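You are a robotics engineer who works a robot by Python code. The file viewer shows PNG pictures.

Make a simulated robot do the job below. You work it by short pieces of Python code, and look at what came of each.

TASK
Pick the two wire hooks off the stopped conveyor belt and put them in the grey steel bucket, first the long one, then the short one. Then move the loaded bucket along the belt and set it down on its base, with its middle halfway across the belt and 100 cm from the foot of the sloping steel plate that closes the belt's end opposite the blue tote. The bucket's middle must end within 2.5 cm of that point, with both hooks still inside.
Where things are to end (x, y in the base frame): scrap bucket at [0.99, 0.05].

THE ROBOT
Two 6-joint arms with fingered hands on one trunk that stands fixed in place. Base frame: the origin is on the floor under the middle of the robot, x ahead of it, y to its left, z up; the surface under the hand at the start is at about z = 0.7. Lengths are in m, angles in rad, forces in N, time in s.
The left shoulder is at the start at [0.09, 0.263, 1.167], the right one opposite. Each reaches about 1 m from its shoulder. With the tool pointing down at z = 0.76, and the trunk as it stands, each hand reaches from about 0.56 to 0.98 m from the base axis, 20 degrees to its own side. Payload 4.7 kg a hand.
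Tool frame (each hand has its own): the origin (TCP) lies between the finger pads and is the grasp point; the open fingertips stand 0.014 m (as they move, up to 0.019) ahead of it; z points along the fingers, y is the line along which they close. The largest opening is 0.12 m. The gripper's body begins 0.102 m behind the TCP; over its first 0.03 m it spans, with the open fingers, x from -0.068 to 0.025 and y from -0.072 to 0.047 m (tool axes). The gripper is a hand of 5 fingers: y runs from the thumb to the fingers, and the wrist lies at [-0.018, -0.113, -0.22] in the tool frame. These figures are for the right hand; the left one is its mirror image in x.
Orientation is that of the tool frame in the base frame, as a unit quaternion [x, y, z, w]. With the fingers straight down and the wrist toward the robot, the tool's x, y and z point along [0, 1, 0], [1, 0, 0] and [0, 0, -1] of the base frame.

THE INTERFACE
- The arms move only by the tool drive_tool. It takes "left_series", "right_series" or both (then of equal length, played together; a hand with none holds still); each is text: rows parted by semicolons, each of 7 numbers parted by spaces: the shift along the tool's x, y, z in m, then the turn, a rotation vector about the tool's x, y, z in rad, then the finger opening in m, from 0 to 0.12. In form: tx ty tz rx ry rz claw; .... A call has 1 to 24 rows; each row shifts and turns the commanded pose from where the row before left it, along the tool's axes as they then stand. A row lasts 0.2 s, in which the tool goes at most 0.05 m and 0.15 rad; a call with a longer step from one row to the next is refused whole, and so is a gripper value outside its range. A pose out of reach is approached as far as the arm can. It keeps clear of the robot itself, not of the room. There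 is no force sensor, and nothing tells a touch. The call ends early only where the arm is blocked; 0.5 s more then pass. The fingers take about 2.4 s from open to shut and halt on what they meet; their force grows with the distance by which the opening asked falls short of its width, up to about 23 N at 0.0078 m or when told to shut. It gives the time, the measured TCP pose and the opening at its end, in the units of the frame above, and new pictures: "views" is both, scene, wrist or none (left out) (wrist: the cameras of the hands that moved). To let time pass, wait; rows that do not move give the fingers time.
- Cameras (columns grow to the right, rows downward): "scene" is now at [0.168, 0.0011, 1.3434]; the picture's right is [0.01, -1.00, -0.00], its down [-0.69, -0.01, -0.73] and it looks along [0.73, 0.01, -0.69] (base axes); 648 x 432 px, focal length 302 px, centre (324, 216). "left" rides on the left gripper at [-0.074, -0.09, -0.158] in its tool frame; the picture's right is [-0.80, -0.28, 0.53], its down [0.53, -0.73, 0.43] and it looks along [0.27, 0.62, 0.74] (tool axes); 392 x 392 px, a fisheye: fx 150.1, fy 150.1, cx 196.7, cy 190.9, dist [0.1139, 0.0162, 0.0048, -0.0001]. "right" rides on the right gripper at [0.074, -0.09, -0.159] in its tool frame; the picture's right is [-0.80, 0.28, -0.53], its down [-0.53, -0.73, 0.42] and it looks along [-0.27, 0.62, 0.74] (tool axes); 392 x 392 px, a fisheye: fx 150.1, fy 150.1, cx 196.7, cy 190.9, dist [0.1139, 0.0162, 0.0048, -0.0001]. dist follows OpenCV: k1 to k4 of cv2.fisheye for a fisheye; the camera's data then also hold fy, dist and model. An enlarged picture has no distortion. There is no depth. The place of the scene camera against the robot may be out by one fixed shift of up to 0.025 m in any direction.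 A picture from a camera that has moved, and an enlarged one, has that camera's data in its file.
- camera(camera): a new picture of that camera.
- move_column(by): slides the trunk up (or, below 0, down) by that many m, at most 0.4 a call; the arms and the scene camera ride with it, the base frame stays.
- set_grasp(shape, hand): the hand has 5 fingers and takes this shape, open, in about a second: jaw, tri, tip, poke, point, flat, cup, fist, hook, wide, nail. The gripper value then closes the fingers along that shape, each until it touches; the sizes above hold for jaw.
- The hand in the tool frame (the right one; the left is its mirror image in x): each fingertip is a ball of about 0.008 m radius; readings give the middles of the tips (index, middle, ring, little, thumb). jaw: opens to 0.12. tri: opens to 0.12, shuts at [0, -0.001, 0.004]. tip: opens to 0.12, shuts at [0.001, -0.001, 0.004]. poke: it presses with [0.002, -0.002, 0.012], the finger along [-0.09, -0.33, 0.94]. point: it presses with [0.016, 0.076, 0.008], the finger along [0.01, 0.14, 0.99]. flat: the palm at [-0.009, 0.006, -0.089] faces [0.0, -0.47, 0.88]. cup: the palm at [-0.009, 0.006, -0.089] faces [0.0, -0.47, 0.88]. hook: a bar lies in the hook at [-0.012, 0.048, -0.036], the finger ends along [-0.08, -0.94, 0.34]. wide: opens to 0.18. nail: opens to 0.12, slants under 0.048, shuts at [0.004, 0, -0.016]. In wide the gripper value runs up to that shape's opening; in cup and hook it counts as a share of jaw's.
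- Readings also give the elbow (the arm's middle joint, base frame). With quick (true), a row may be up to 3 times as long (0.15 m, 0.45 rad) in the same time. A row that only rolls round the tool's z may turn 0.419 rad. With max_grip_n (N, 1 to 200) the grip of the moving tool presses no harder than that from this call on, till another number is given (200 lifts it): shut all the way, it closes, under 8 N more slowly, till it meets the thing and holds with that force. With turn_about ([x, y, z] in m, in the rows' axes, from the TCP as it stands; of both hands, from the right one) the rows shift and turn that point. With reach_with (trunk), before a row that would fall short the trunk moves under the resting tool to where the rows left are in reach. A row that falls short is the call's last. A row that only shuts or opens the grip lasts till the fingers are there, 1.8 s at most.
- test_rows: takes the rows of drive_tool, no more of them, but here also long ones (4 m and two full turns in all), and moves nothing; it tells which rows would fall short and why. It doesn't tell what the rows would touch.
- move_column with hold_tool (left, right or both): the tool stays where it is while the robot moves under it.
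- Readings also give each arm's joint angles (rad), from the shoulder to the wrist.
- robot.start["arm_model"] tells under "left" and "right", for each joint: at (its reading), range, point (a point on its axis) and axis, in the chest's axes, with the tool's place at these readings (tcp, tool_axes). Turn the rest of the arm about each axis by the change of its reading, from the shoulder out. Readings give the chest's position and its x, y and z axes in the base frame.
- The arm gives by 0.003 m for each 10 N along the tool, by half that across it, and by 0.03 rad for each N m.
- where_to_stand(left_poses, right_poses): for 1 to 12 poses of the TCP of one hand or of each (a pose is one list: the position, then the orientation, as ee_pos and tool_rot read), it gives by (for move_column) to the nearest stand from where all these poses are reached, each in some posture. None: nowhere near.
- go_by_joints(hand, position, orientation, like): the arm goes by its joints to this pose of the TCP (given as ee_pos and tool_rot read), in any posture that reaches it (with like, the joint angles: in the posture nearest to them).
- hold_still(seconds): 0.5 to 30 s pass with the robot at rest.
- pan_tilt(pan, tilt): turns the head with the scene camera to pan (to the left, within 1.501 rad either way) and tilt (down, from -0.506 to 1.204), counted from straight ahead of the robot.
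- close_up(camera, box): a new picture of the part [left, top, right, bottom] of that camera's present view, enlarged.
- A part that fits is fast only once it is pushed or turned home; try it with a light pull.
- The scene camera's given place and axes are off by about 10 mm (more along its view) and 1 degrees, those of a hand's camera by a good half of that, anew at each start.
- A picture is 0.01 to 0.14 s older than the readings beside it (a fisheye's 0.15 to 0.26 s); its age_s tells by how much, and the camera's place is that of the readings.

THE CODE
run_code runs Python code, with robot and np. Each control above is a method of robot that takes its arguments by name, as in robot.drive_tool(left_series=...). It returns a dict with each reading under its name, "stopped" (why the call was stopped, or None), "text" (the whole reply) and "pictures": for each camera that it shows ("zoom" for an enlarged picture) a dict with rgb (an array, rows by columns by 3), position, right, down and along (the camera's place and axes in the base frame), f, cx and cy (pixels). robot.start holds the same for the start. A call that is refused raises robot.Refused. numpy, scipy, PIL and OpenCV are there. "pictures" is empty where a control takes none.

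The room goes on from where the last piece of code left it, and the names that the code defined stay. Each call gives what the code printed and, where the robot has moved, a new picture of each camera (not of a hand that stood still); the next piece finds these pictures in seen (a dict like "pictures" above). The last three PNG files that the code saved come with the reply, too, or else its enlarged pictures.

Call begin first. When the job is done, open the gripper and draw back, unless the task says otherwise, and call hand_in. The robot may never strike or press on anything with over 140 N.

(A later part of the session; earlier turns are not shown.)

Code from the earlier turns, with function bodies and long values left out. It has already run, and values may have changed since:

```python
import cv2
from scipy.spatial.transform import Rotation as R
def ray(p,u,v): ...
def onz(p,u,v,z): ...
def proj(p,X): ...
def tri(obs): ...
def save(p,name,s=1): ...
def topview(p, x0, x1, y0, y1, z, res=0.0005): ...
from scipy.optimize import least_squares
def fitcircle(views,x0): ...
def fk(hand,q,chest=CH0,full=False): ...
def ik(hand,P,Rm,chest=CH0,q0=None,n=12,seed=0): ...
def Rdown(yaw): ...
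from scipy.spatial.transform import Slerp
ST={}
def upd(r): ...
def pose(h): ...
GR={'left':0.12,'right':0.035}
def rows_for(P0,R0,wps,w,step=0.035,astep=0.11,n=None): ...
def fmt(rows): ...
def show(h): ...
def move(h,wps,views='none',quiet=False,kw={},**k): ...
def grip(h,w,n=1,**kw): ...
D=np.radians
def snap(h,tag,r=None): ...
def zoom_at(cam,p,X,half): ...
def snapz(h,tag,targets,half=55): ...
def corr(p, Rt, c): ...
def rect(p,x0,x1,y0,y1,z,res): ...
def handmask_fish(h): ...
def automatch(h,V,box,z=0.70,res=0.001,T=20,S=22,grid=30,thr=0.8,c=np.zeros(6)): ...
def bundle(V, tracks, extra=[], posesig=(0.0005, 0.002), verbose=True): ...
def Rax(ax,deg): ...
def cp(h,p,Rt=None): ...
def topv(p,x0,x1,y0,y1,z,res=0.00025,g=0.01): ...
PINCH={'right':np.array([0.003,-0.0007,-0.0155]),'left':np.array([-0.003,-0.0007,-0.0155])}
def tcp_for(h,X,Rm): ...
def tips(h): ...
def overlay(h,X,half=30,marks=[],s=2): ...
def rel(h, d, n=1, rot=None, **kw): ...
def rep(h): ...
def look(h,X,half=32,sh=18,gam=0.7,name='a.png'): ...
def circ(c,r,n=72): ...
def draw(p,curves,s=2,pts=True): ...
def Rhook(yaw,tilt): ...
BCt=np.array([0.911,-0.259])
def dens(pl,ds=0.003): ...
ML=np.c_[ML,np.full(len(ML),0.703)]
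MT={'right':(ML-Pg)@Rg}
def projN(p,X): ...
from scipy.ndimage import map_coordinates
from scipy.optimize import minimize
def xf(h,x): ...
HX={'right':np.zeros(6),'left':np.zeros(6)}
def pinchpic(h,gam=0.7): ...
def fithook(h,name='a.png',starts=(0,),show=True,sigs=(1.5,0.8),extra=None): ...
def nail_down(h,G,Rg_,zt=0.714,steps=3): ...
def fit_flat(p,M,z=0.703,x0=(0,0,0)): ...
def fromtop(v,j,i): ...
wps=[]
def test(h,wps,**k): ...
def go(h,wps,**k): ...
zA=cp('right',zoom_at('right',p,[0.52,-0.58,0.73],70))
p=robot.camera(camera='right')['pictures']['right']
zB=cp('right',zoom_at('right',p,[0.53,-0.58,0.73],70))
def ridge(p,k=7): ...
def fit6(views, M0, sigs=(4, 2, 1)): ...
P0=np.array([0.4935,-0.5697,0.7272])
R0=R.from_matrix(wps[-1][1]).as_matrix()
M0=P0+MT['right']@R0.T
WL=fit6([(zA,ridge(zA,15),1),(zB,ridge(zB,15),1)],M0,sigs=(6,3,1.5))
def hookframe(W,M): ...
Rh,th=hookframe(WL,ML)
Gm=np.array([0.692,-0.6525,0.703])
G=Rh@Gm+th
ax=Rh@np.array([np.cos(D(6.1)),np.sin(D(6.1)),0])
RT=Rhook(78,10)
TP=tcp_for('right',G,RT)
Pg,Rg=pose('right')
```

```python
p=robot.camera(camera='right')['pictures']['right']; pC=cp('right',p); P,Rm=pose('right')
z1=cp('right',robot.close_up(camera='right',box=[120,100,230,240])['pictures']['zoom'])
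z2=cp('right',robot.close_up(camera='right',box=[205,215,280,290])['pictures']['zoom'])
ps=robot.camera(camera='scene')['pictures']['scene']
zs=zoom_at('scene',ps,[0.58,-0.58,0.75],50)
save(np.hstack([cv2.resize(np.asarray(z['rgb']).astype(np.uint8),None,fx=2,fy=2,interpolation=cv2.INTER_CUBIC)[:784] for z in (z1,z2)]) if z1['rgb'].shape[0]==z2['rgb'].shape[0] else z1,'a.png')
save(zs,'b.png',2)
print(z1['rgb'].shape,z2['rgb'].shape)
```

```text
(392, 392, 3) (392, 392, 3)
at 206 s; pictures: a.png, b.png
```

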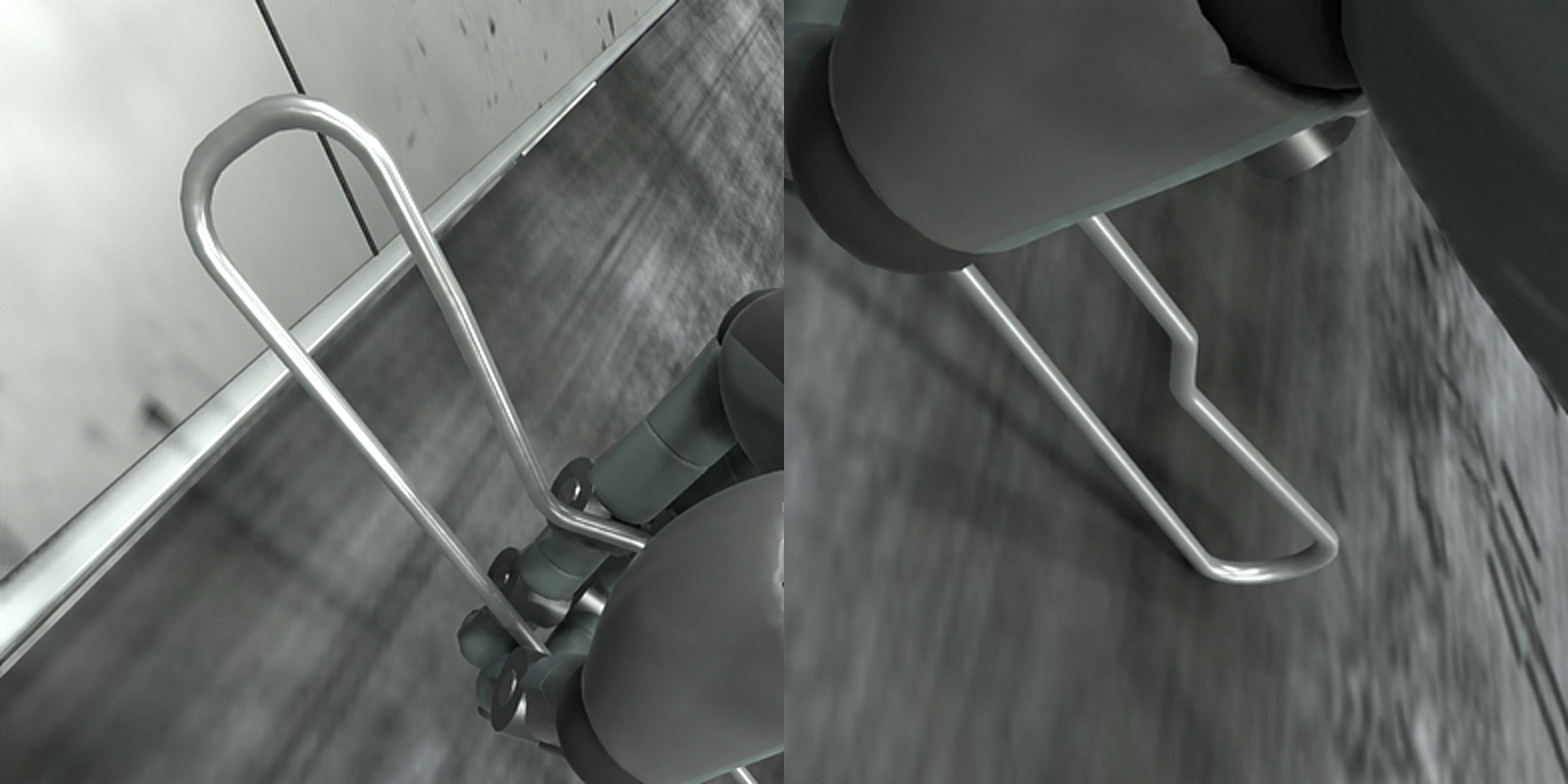

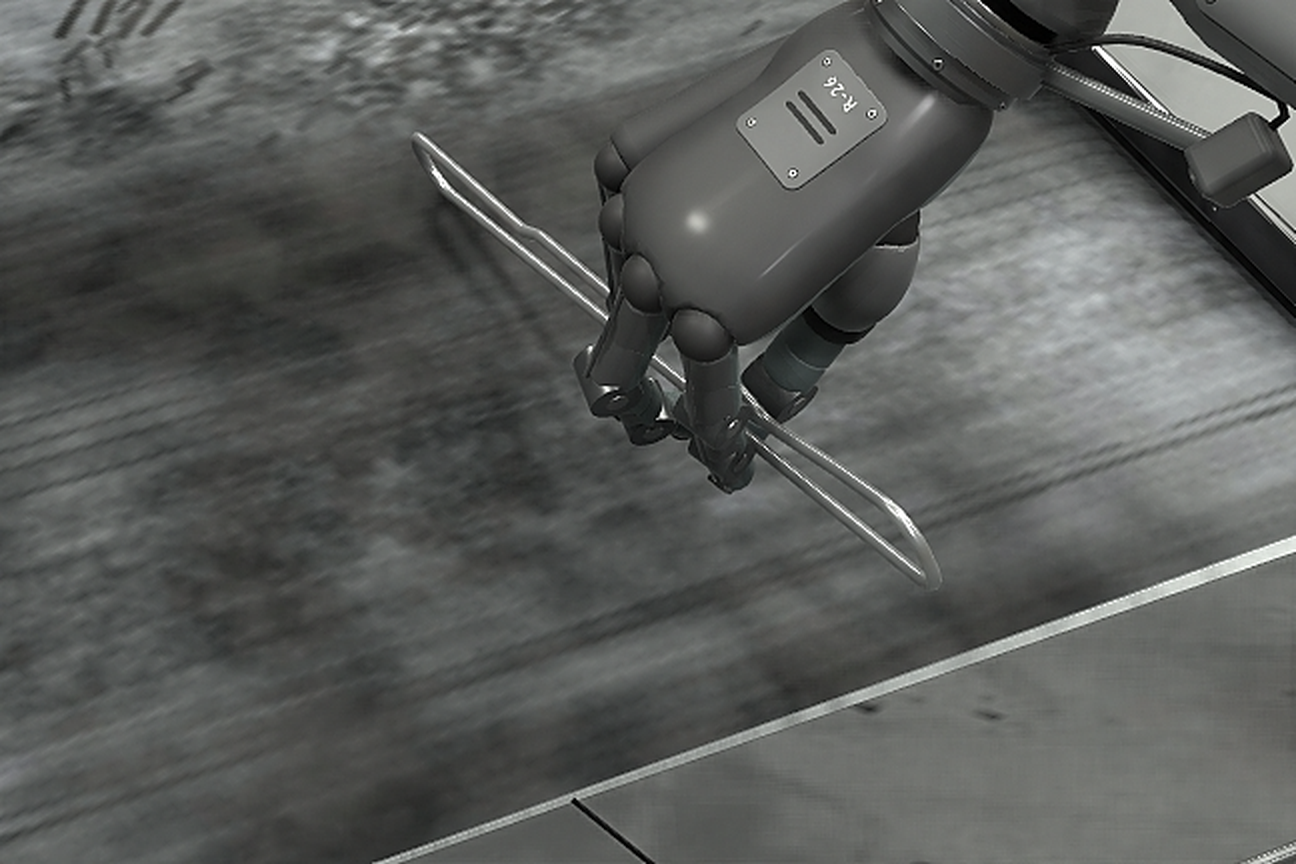

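```python
def pnp(obs,M,starts):
    c=M.mean(0);best=None
    for x0 in starts:
        def f(x):
            Rr=R.from_rotvec(x[3:]).as_matrix()
            return np.concatenate([proj(p,Rr@(np.array([*m,0.703])-c)+x[:3])-np.array(uv) for p,m,uv in obs])
        s=least_squares(f,x0)
        if best is None or s.cost<best.cost: best=s
    print('pnp res',best.fun.round(1));x=best.x
    return (M-c)@R.from_rotvec(x[3:]).as_matrix().T+x[:3]
obs=[(z1,(0.576,-0.6843),(198/2,225/2)),(z1,(0.564,-0.668),(245/2,125/2)),(z1,(0.653,-0.6515),(560/2,517/2)),(z2,(0.812,-0.6305),(401/2,340/2)),(z2,(0.832,-0.6355),(400/2,393/2)),(z2,(0.920,-0.6187),(541/2,540/2)),(z2,(0.921,-0.6485),(423/2,566/2))]
st=[np.r_[0.6,-0.59,0.76,R.from_matrix(Rax([0,0,1],-18)@Rax([0,1,0],12)@Rax([1,0,0],a)).as_rotvec()] for a in (60,90)]
W=pnp(obs,ML,st)
W=fit6([(z1,ridge(z1,21),1),(z2,ridge(z2,15),1)],W,sigs=(3,2))
save(np.hstack([draw(z1,[W]),draw(z2,[W])]),'a.png')
MT['right']=(W-P)@Rm; HX['right']=np.zeros(6)
Rh,th=hookframe(MT['right'],ML)
print('axis in tool',Rh@np.array([np.cos(D(6)),np.sin(D(6)),0]),'normal',Rh[:,2])
for m in [(0.579,-0.6845),(0.68,-0.674),(0.70,-0.672),(0.72,-0.67),(0.921,-0.6485),(0.674,-0.6343),(0.7465,-0.6265),(0.65,-0.6523)]: print(m,Rh@np.array([*m,0.703])+th)
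print('low',W[W[:,2].argmin()]);print(ST['right_fingertips'])
```

```text
pnp res [ 2.6  5.9 -2.2 -3.4 -0.9 -3.3  3.1  0.1  0.5 -0.5 -0.5  1.  -3.2 -0. ]
fit6 [ 0.0011  0.0012 -0.001   0.0075 -0.0154 -0.0093] -1.2476995
axis in tool [-0.9056 -0.0369  0.4226] normal [-0.118  -0.935  -0.3344]
(0.579, -0.6845) [ 0.1045  0.0022 -0.0585]
(0.68, -0.674) [ 0.0126 -0.0016 -0.0154]
(0.7, -0.672) [-0.0056 -0.0024 -0.0069]
(0.72, -0.67) [-0.0237 -0.0032  0.0017]
(0.921, -0.6485) [-0.2069 -0.0105  0.0868]
(0.674, -0.6343) [-0.0021  0.0126 -0.05  ]
(0.7465, -0.6265) [-0.0682  0.01   -0.0193]
(0.65, -0.6523) [ 0.0275  0.0081 -0.0479]
low [ 0.7608 -0.632   0.706 ]
[[0.011, 0.0, 0.0049], [-0.015, 0.005, 0.0008], [-0.0304, -0.0056, -0.0787], [-0.0438, -0.0059, -0.0838], [-0.0008, -0.0085, 0.0034]]
at 206 s; pictures: a.png
```

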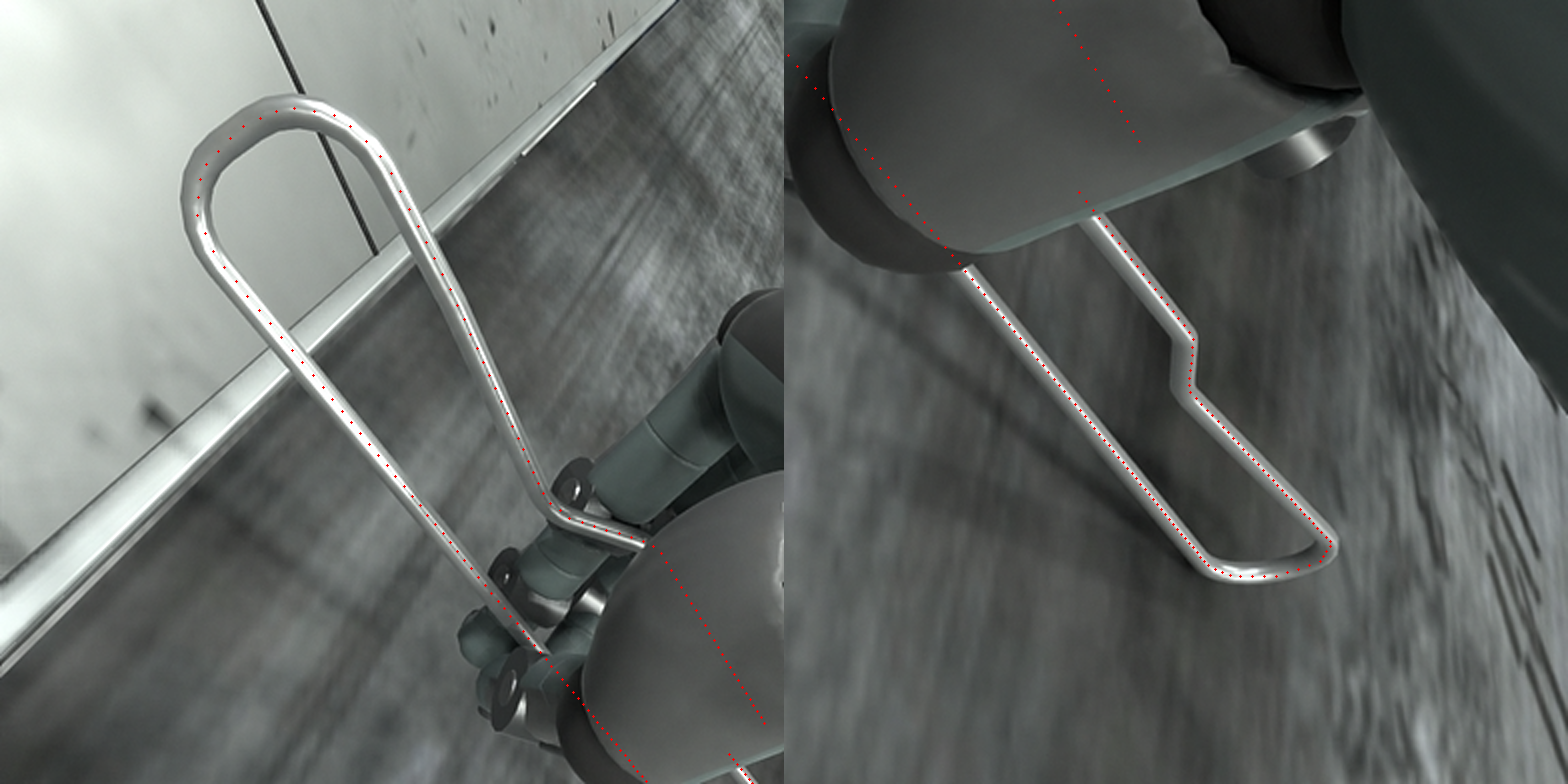

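```python
def track(h,pivots=(0,),name=None,piv=np.array([-0.005,-0.002,-0.007]),boxes=None):
    P,Rm=pose(h)
    boxes=boxes or ([120,90,260,230],[185,205,285,305])
    zs=[cp(h,robot.close_up(camera=h,box=b)['pictures']['zoom']) for b in boxes]
    vs=[(zs[0],ridge(zs[0],21),1),(zs[1],ridge(zs[1],13),1)]
    sc=[]
    for a in pivots:
        M=(MT[h]-piv)@Rax([0,1,0],a).T+piv; W=P+M@Rm.T; e=0
        for p,t,s in vs:
            uv=projN(p,W)-0.5; e+=map_coordinates(cv2.GaussianBlur(t,(0,0),3),[uv[:,1],uv[:,0]],order=1).mean()
        sc.append((e,a,W))
    e,a,W=max(sc,key=lambda s:s[0])
    W=fit6(vs,W,sigs=(4,2))
    MT[h]=(W-P)@Rm
    Rh,th=hookframe(MT[h],MOD[h]); axl=Rh@AXM[h]
    print('pivot try',a,'axis in tool',axl,'rel angle',np.degrees(np.arcsin(axl[2])).round(1),'ref',Rh@REF[h]+th,'low',W[W[:,2].argmin()])
    im=np.hstack([draw(z,[W[::2]]) for z in zs])
    if name: save(im,name)
    return W
MOD={'right':ML};AXM={'right':np.array([np.cos(D(6)),np.sin(D(6)),0])};REF={'right':np.array([0.70,-0.672,0.703])}
grip('right',0.0,n=3,max_grip_n=200)
hd_=np.array([0.978,-0.208,0])
rel('right',hd_*0.008+[0,0,0.03],n=4); upd(robot.hold_still(seconds=0.7)); rep('right')
W=track('right',pivots=np.arange(-2,12,1.5),name='a.png')
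rel('right',hd_*0.012+[0,0,0.03],n=4); upd(robot.hold_still(seconds=0.7)); rep('right')
W=track('right',pivots=np.arange(-2,12,1.5),name='b.png')
```

```text
width 0.0 tips [0.0082, 0.0013, 0.004] [-0.001, -0.0103, 0.0031] None
P [ 0.5576 -0.5774  0.7848] z [ 0.1667 -0.0337 -0.9854] w 0.0 idx [0.0089, 0.0, 0.0039] th [-0.0008, -0.01, 0.0025] tipz 0.7794 0.7825
fit6 [-0.0011 -0.0049  0.0037 -0.0038 -0.0311 -0.0345] -1.1120685
pivot try 10.0 axis in tool [-0.8342 -0.0671  0.5474] rel angle 33.2 ref [-0.0055 -0.0057 -0.0089] low [ 0.7649 -0.6421  0.7057]
P [ 0.5689 -0.5806  0.8162] z [ 0.1667 -0.0337 -0.9854] w 0.0 idx [0.0089, 0.0, 0.0039] th [-0.0008, -0.01, 0.0025] tipz 0.8108 0.8139
fit6 [ 0.0006 -0.0018  0.0022 -0.0029 -0.0216 -0.0248] -1.1155182
pivot try 1.0 axis in tool [-0.8346 -0.089   0.5436] rel angle 32.9 ref [-0.0065 -0.0061 -0.0098] low [ 0.7758 -0.6508  0.7391]
at 211 s; pictures: scene, right, a.png, b.png
```

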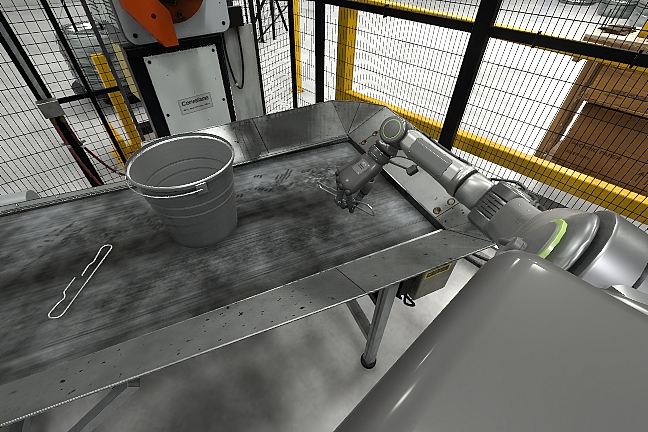

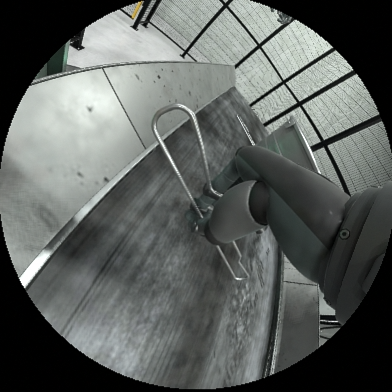

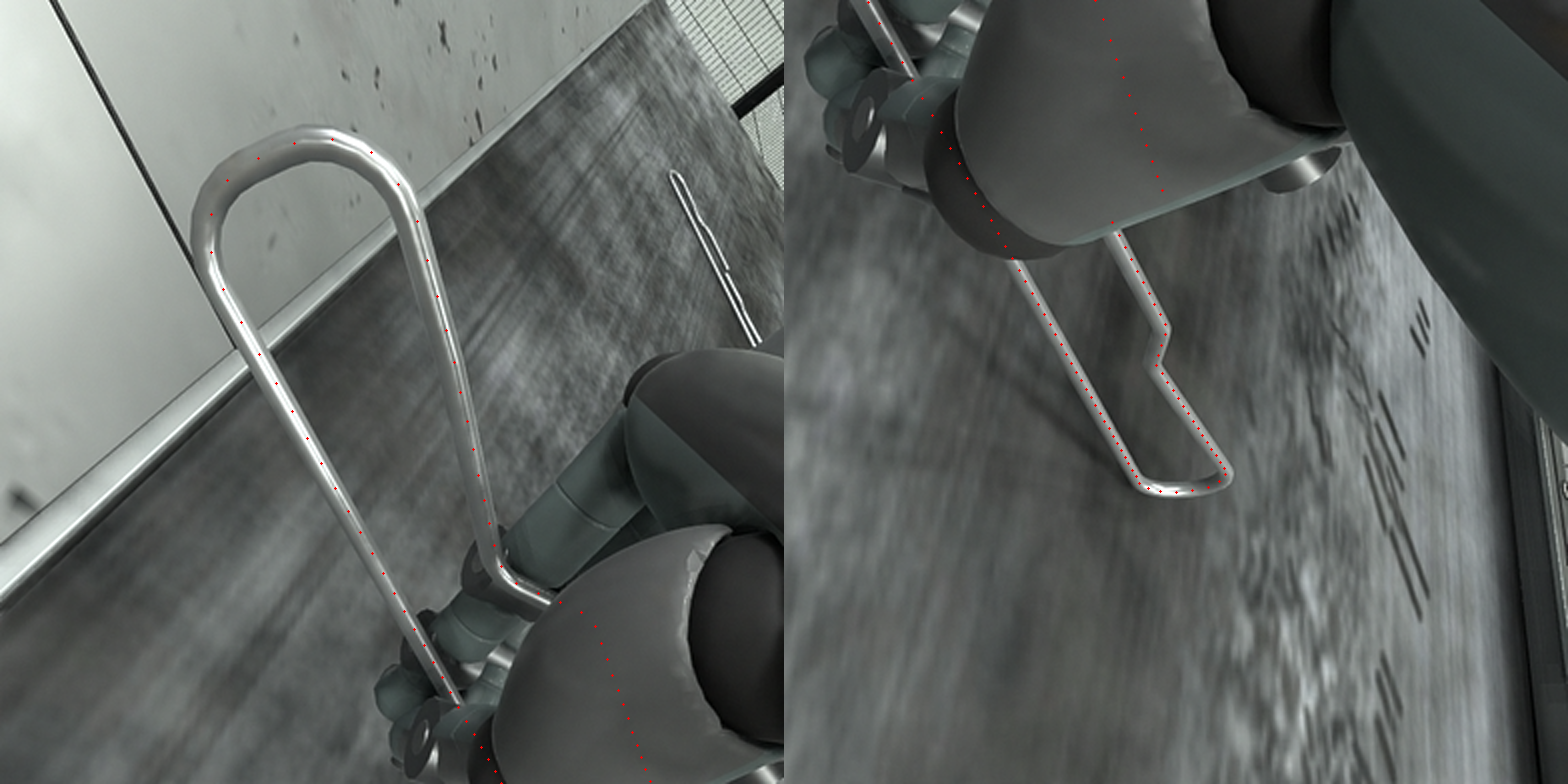

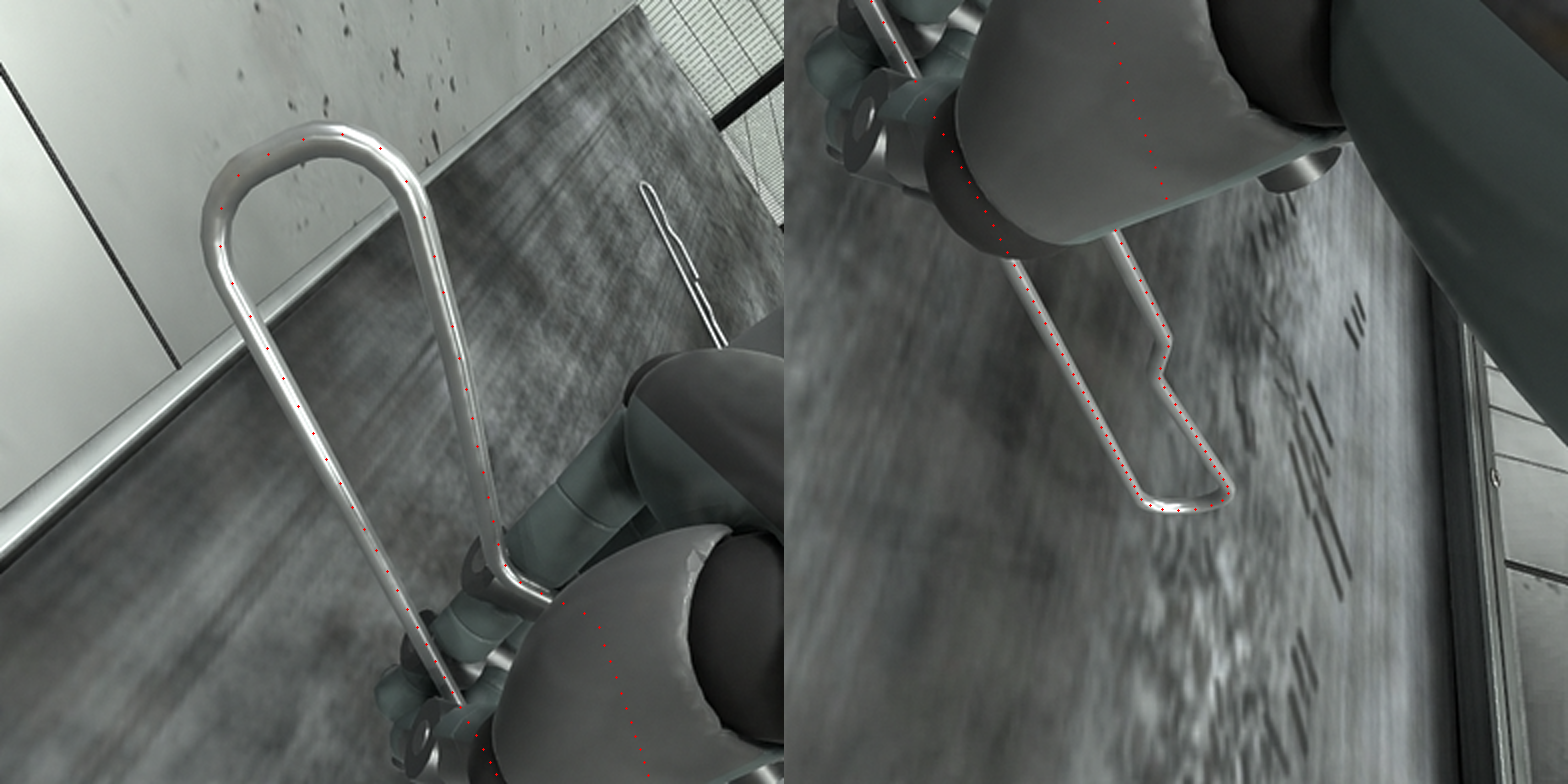

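```python
def hookW(h,P,Rm): return P+MT[h]@Rm.T
def Rins(yaw,t): return Rdown(D(yaw))@Rax([0,1,0],t)
def pathmin(h,wps,fn,n=8):
    P0,R0=pose(h);out=[]
    for P1,R1 in wps:
        P1=np.array(P1,float); sl=Slerp([0,1],R.from_matrix([R0,R1]))
        out.append(min(fn(P0+(P1-P0)*s,sl(s).as_matrix()) for s in np.linspace(0,1,n)))
        P0,R0=P1,R1
    return np.round(out,3)
wps=[([0.66,-0.56,0.86],Rins(40,-5)),([0.70,-0.54,0.88],Rins(0,5)),([0.70,-0.54,0.915],Rins(0,24))]
print(pathmin('right',wps,lambda P,Rm: hookW('right',P,Rm)[:,2].min()))
r=go('right',wps,step=0.02,astep=0.07); upd(robot.hold_still(seconds=2)); rep('right')
W=track('right',pivots=np.arange(-3,12,1.5),name='a.png')
upd(robot.hold_still(seconds=5))
W=track('right',pivots=(0,),name='b.png')
```

```text
[0.739 0.75  0.73 ]
right P [ 0.6998 -0.5389  0.9146] y [1.     0.0005 0.0044] z [ 0.0039  0.4055 -0.9141] w 0.0 q [0.482, 0.949, 0.0, 1.318, 1.3, -1.227, 0.063] chest z 1.2269 t 217.4
  err [-0.0002  0.0011 -0.0004] [-0.0013 -0.0044  0.0005]
P [ 0.6997 -0.5388  0.9143] z [ 0.0036  0.4027 -0.9153] w 0.0 idx [0.009, -0.0003, 0.0042] th [0.0002, -0.0081, 0.003] tipz 0.9141 0.9116
fit6 [ 0.0005  0.0014  0.0023 -0.0292  0.0259 -0.0294] -0.87308705
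pivot try 3.0 axis in tool [-0.8178 -0.1261  0.5615] rel angle 34.2 ref [-0.004  -0.0035 -0.0099] low [ 0.6697 -0.6724  0.7281]
fit6 [-0.0037 -0.0021  0.0022 -0.0224  0.0088 -0.0457] -0.899842
pivot try 0 axis in tool [-0.8239 -0.1576  0.5443] rel angle 33.0 ref [-0.0048 -0.0052 -0.0117] low [ 0.6605 -0.6768  0.7326]
at 224 s; pictures: scene, right, a.png, b.png
```

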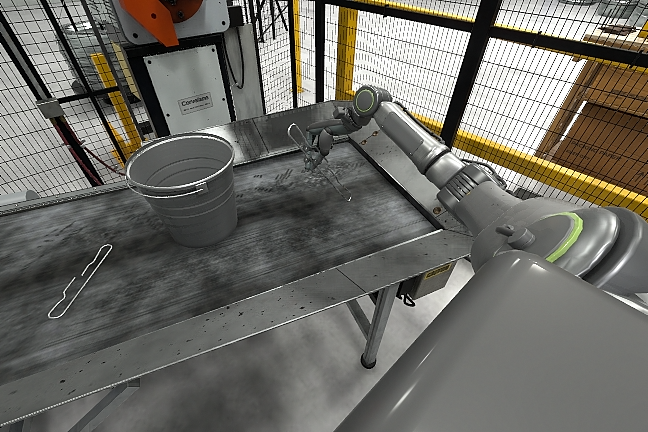

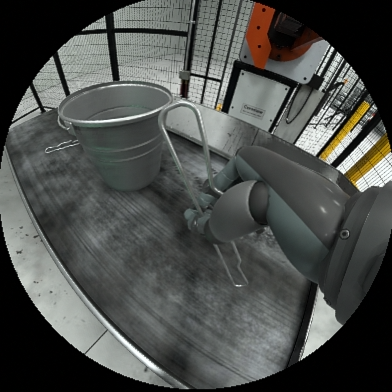

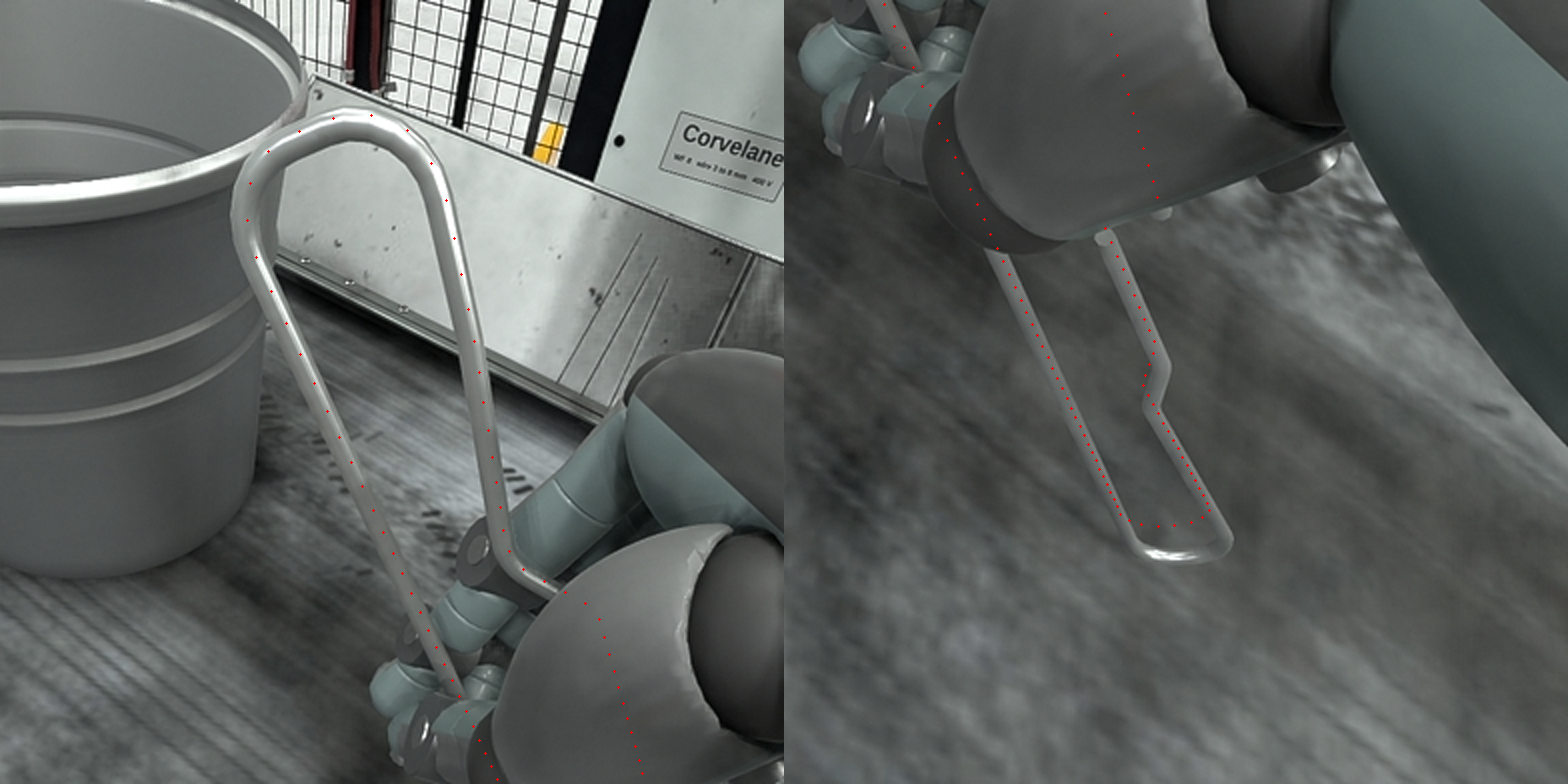

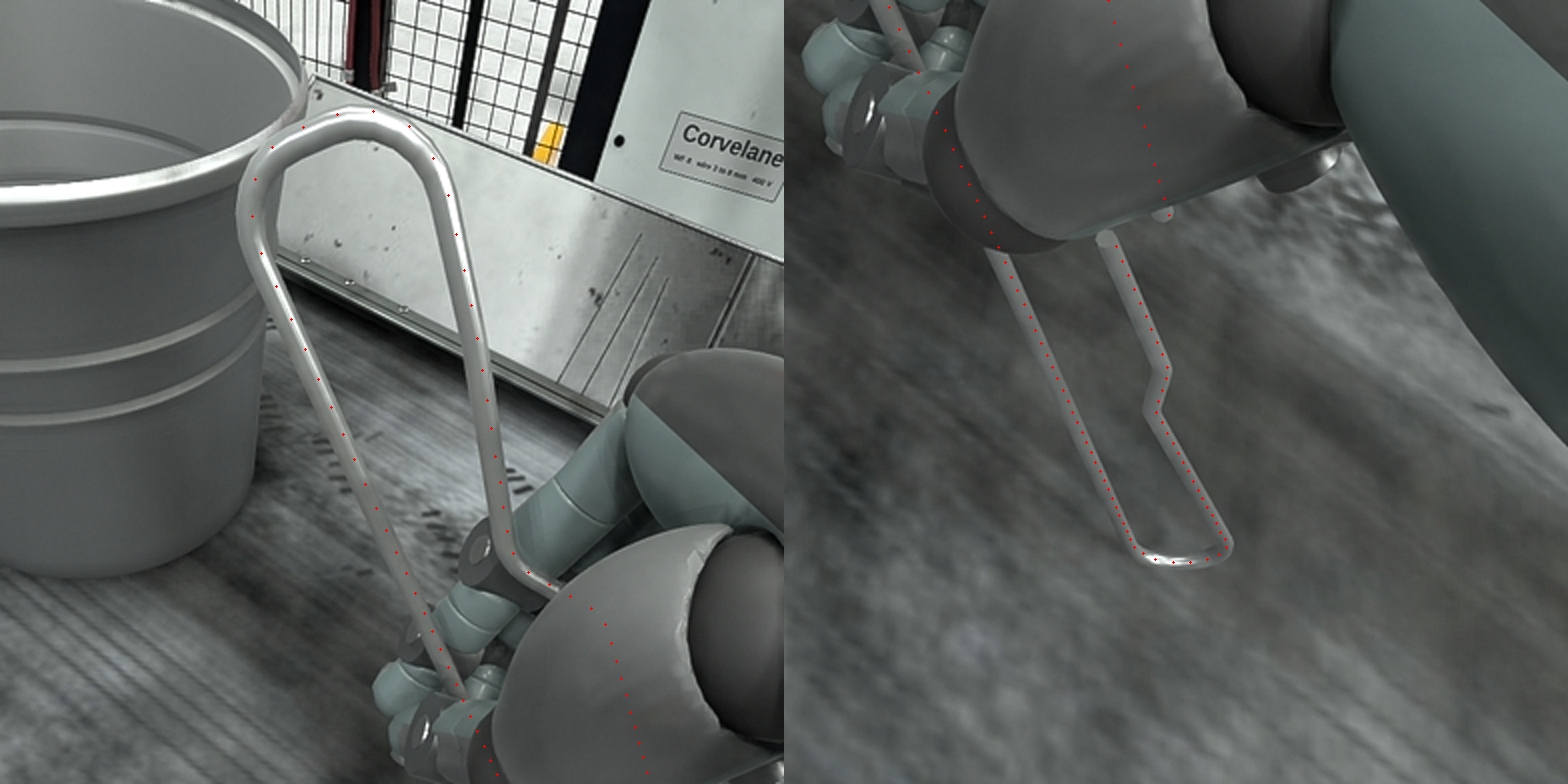

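```python
def segd(px,pz,a,b):
    a=np.array(a);b=np.array(b);Pp=np.c_[px,pz];t=np.clip((Pp-a)@(b-a)/((b-a)@(b-a)),0,1)
    return np.linalg.norm(Pp-a-t[:,None]*(b-a),axis=1)
def dbucket(X,C=None):
    C=BCt if C is None else C
    X=np.atleast_2d(X);rr=np.hypot(X[:,0]-C[0],X[:,1]-C[1]);z=X[:,2]
    prof=[(0,0.707),(0.099,0.707),(0.128,0.946),(0.135,0.948),(0.137,0.959),(0.141,0.957),(0.141,0.947)]
    return np.min([segd(rr,z,prof[i],prof[i+1]) for i in range(len(prof)-1)],axis=0)
def handsph(h,w=0.0):
    e=w/2
    S=[(0.01,0.008+e,0.004,0.011),(-0.011,0.008+e,0.004,0.011),(0,-0.009-e,0.003,0.011),(0.011,0.02+e,-0.017,0.012),(-0.011,0.02+e,-0.017,0.012),(0.015,0.038+e*0.75,-0.043,0.014),(-0.012,0.04+e*0.75,-0.043,0.014),(0.01,0.042,-0.085,0.018),(-0.035,0.035,-0.055,0.015),(-0.055,0.025,-0.06,0.015),(0,0,-0.11,0.028),(-0.04,0,-0.11,0.028),(0,-0.022-e*0.9,-0.025,0.013),(0,-0.038-e*0.5,-0.06,0.018),(0,-0.04,-0.10,0.026),(-0.018,-0.06,-0.15,0.04),(-0.018,-0.085,-0.185,0.04),(-0.018,-0.113,-0.22,0.055),(0.074,-0.09,-0.159,0.025)]
    S=np.array(S)
    if h=='left': S[:,0]*=-1
    return S
def handclr(h,P,Rm,w=0.0,C=None):
    S=handsph(h,w); d=dbucket(P+S[:,:3]@Rm.T,C)-S[:,3]; return d.min(),d.argmin()
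def place_pose(h,Rm,lowidx,topidx,zlow=0.715,rlow=0.089,side=0.0):
    Wd=MT[h]@Rm.T; lo=Wd[lowidx]; hi=Wd[topidx]
    d=(lo.mean(0)-hi.mean(0)); d[2]=0; d/=np.linalg.norm(d); n=np.array([-d[1],d[0],0])
    Pp=np.array([*BCt,0.0])+d*(rlow-(lo@d).max())+n*(side-(Wd@n).mean()); Pp[2]=zlow-Wd[:,2].min()
    return Pp,d
lowidx=np.where(ML[:,0]>0.915)[0]; topidx=np.where(ML[:,0]<0.585)[0]
ch=np.array(ST['chest position'])
for yaw in (-30,-45,-55):
  for t in (16,19,22):
    Rm=Rins(yaw,t); Pp,d=place_pose('right',Rm,lowidx,topidx)
    W=hookW('right',Pp,Rm); db=dbucket(W)
    s=[ik('right',Pp+[0,0,dz],Rm,ch,q0=[0.8,0.6,0,1.0,0.5,-1.3,0.8],n=1)[0] for dz in (0,0.3)]
    print(yaw,t,Pp,'d',d.round(2),'low clr',db[lowidx].min().round(4),'top clr',db[ML[:,0]<0.7].min().round(4),'top',W[W[:,2].argmax()].round(3),'hand',np.round(handclr('right',Pp,Rm),3),np.round(handclr('right',Pp,Rm,0.09),3),[(round(e,3),q[[3,5]].round(2).tolist()) for q,e in s])
```

```text
-30 16 [ 0.9712 -0.1909  0.8764] d [-0.7  -0.72  0.  ] low clr 0.008 top clr 0.0005 top [ 1.02  -0.153  1.002] hand [0.003 5.   ] [-0.011  5.   ] [(np.float64(0.005), [0.17, -0.78]), (np.float64(0.0), [0.19, -1.18])]
-30 19 [ 0.9662 -0.1971  0.8846] d [-0.71 -0.71  0.  ] low clr 0.008 top clr 0.0094 top [ 1.011 -0.165  1.013] hand [0.014 5.   ] [-0.008  5.   ] [(np.float64(0.0), [0.42, -0.9]), (np.float64(0.0), [0.51, -1.34])]
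-30 22 [ 0.9608 -0.2036  0.8924] d [-0.72 -0.69  0.  ] low clr 0.008 top clr 0.0255 top [ 1.003 -0.178  1.023] hand [0.023 0.   ] [0.001 3.   ] [(np.float64(0.0), [0.6, -0.98]), (np.float64(0.0), [0.65, -1.39])]
-45 16 [ 0.9868 -0.2088  0.8764] d [-0.86 -0.51  0.  ] low clr 0.008 top clr 0.0005 top [ 1.043 -0.185  1.002] hand [0.003 5.   ] [-0.011  5.   ] [(np.float64(0.021), [0.17, -0.85]), (np.float64(0.015), [0.17, -1.21])]
-45 19 [ 0.9803 -0.2135  0.8846] d [-0.87 -0.5   0.  ] low clr 0.008 top clr 0.0094 top [ 1.032 -0.195  1.013] hand [0.014 5.   ] [-0.008  5.   ] [(np.float64(0.008), [0.17, -0.84]), (np.float64(0.004), [0.17, -1.2])]
-45 22 [ 0.9735 -0.2184  0.8924] d [-0.88 -0.48  0.  ] low clr 0.008 top clr 0.0255 top [ 1.021 -0.204  1.023] hand [0.023 0.   ] [0.001 3.   ] [(np.float64(0.0), [0.43, -0.96]), (np.float64(0.0), [0.5, -1.36])]
-55 16 [ 0.9943 -0.2227  0.8764] d [-0.93 -0.36  0.  ] low clr 0.008 top clr 0.0005 top [ 1.054 -0.209  1.002] hand [0.003 5.   ] [-0.011  5.   ] [(np.float64(0.034), [0.17, -0.92]), (np.float64(0.026), [0.17, -1.25])]
-55 19 [ 0.9872 -0.2263  0.8846] d [-0.94 -0.34  0.  ] low clr 0.008 top clr 0.0094 top [ 1.042 -0.217  1.013] hand [0.014 5.   ] [-0.008  5.   ] [(np.float64(0.019), [0.17, -0.9]), (np.float64(0.014), [0.17, -1.25])]
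-55 22 [ 0.9796 -0.2298  0.8924] d [-0.95 -0.32  0.  ] low clr 0.008 top clr 0.0255 top [ 1.028 -0.224  1.023] hand [0.023 0.   ] [0.001 3.   ] [(np.float64(0.004), [0.17, -0.89]), (np.float64(0.001), [0.17, -1.24])]
at 224 s; pictures: none, as the robot has not moved
```

```python
RI=Rins(-35,20); PI,d=place_pose('right',RI,lowidx,topidx,rlow=0.084,side=-0.016)
W=hookW('right',PI,RI); db=dbucket(W)
print(PI,d,'low',db[lowidx].min(),'top',db[ML[:,0]<0.7].min(),handclr('right',PI,RI),handclr('right',PI,RI,0.08))
wps=[([0.72,-0.53,1.19],Rins(0,18)),([0.85,-0.36,1.19],Rins(-20,18)),(PI+[0,0,0.30],RI)]
print(pathmin('right',wps,lambda P,Rm: dbucket(hookW('right',P,Rm)).min()),pathmin('right',wps,lambda P,Rm: handclr('right',P,Rm)[0]))
assert test('right',wps+[(PI,RI)])
upd(robot.pan_tilt(pan=-0.35,tilt=0.55))
r=go('right',wps,step=0.025,astep=0.07); upd(robot.hold_still(seconds=0.7)); rep('right')
W=track('right',pivots=np.arange(-3,6,1.5),name='a.png')
p=robot.camera(camera='right')['pictures']['right']
save(draw(cp('right',p),[circ([*BCt,0.958],0.139),circ([*BCt,0.707],0.099),W[::2],hookW('right',PI,RI)[::2]],2),'b.png')
```

```text
[ 0.9631 -0.1886  0.8872] [-0.7703 -0.6377  0.    ] low 0.008000000000000118 top 0.009301250371387057 (np.float64(0.010836372558331038), np.int64(0)) (np.float64(-0.0006715776160110716), np.int64(0))
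[0.172 0.144 0.059] [0.177 0.213 0.213]
right P [ 0.9632 -0.1904  1.1906] y [ 0.8188 -0.5741  0.0038] z [ 0.1981  0.2763 -0.9404] w 0.0 q [1.51, 0.283, 0.0, 0.646, 0.091, -1.436, 0.88] chest z 1.227 t 233.6
  err [ 0.0001 -0.0018  0.0034] [-0.004  -0.0018 -0.0006]
P [ 0.9631 -0.1903  1.1904] z [ 0.1954  0.2772 -0.9407] w 0.0 idx [0.009, -0.0003, 0.0037] th [0.0002, -0.0081, 0.003] tipz 1.19 1.1876
fit6 [-0.0021  0.0004 -0.001  -0.0162  0.0247 -0.0072] -0.8011993
pivot try 1.5 axis in tool [-0.8229 -0.1705  0.5421] rel angle 32.8 ref [-0.0057 -0.0065 -0.0096] low [ 0.8405 -0.2878  1.0169]
at 234 s; pictures: scene, right, a.png, b.png
```

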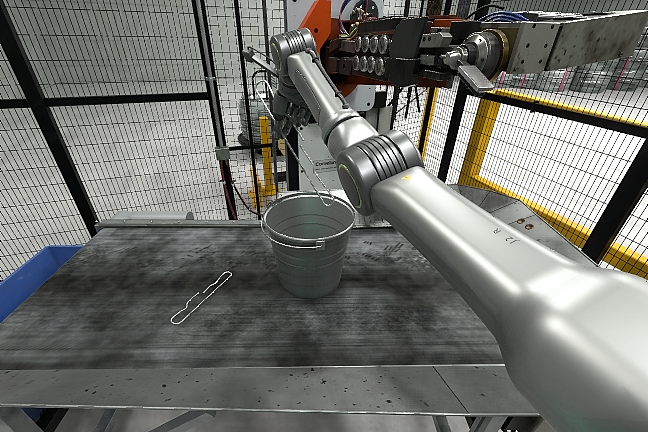

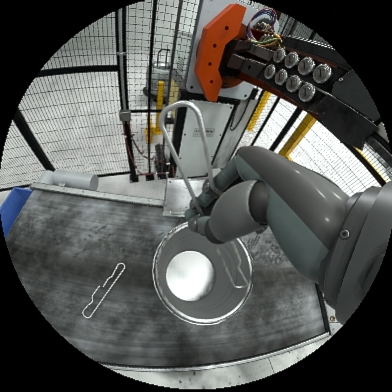

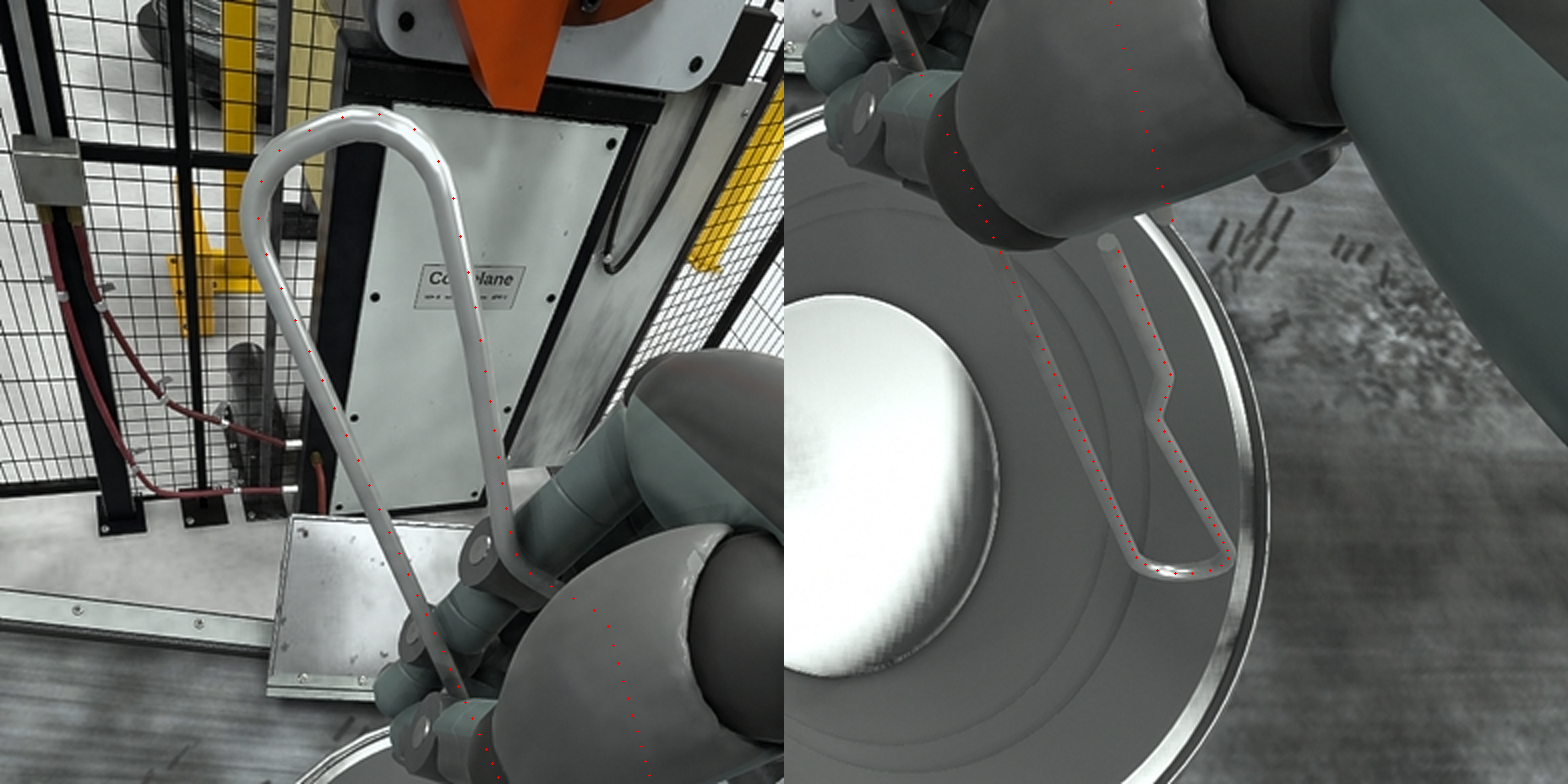

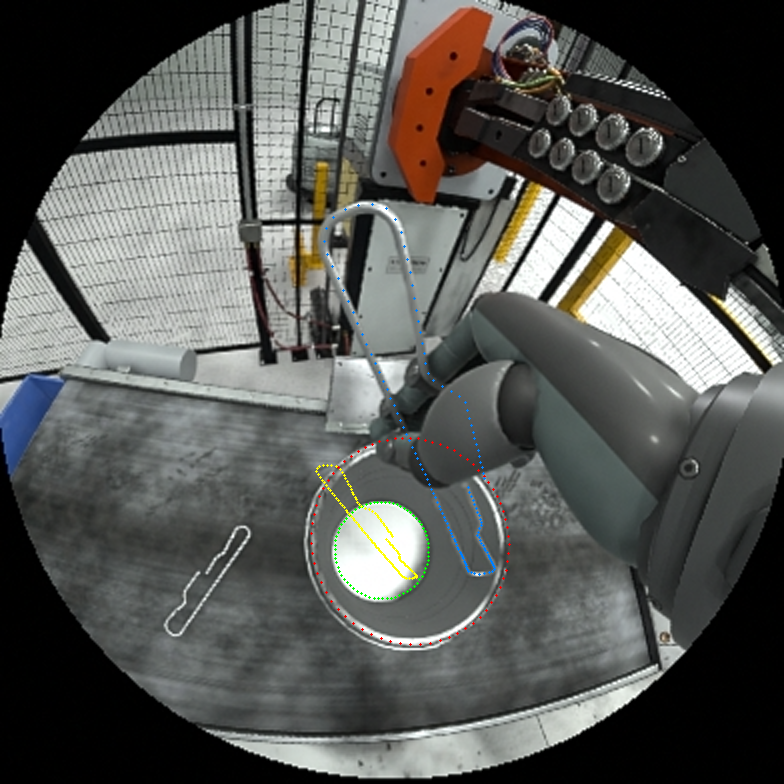

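```python
zb=cp('right',robot.close_up(camera='right',box=[140,210,265,335])['pictures']['zoom'])
save(draw(zb,[circ([*BCt,0.958],0.139),circ([*BCt,0.707],0.099)],3),'a.png')
save(np.hstack([topv(zb,0.74,1.08,-0.43,-0.09,z,res=0.0005,g=0.05) for z in (0.956,0.706)]),'b.png')
```

```text
at 234 s; pictures: a.png, b.png
```

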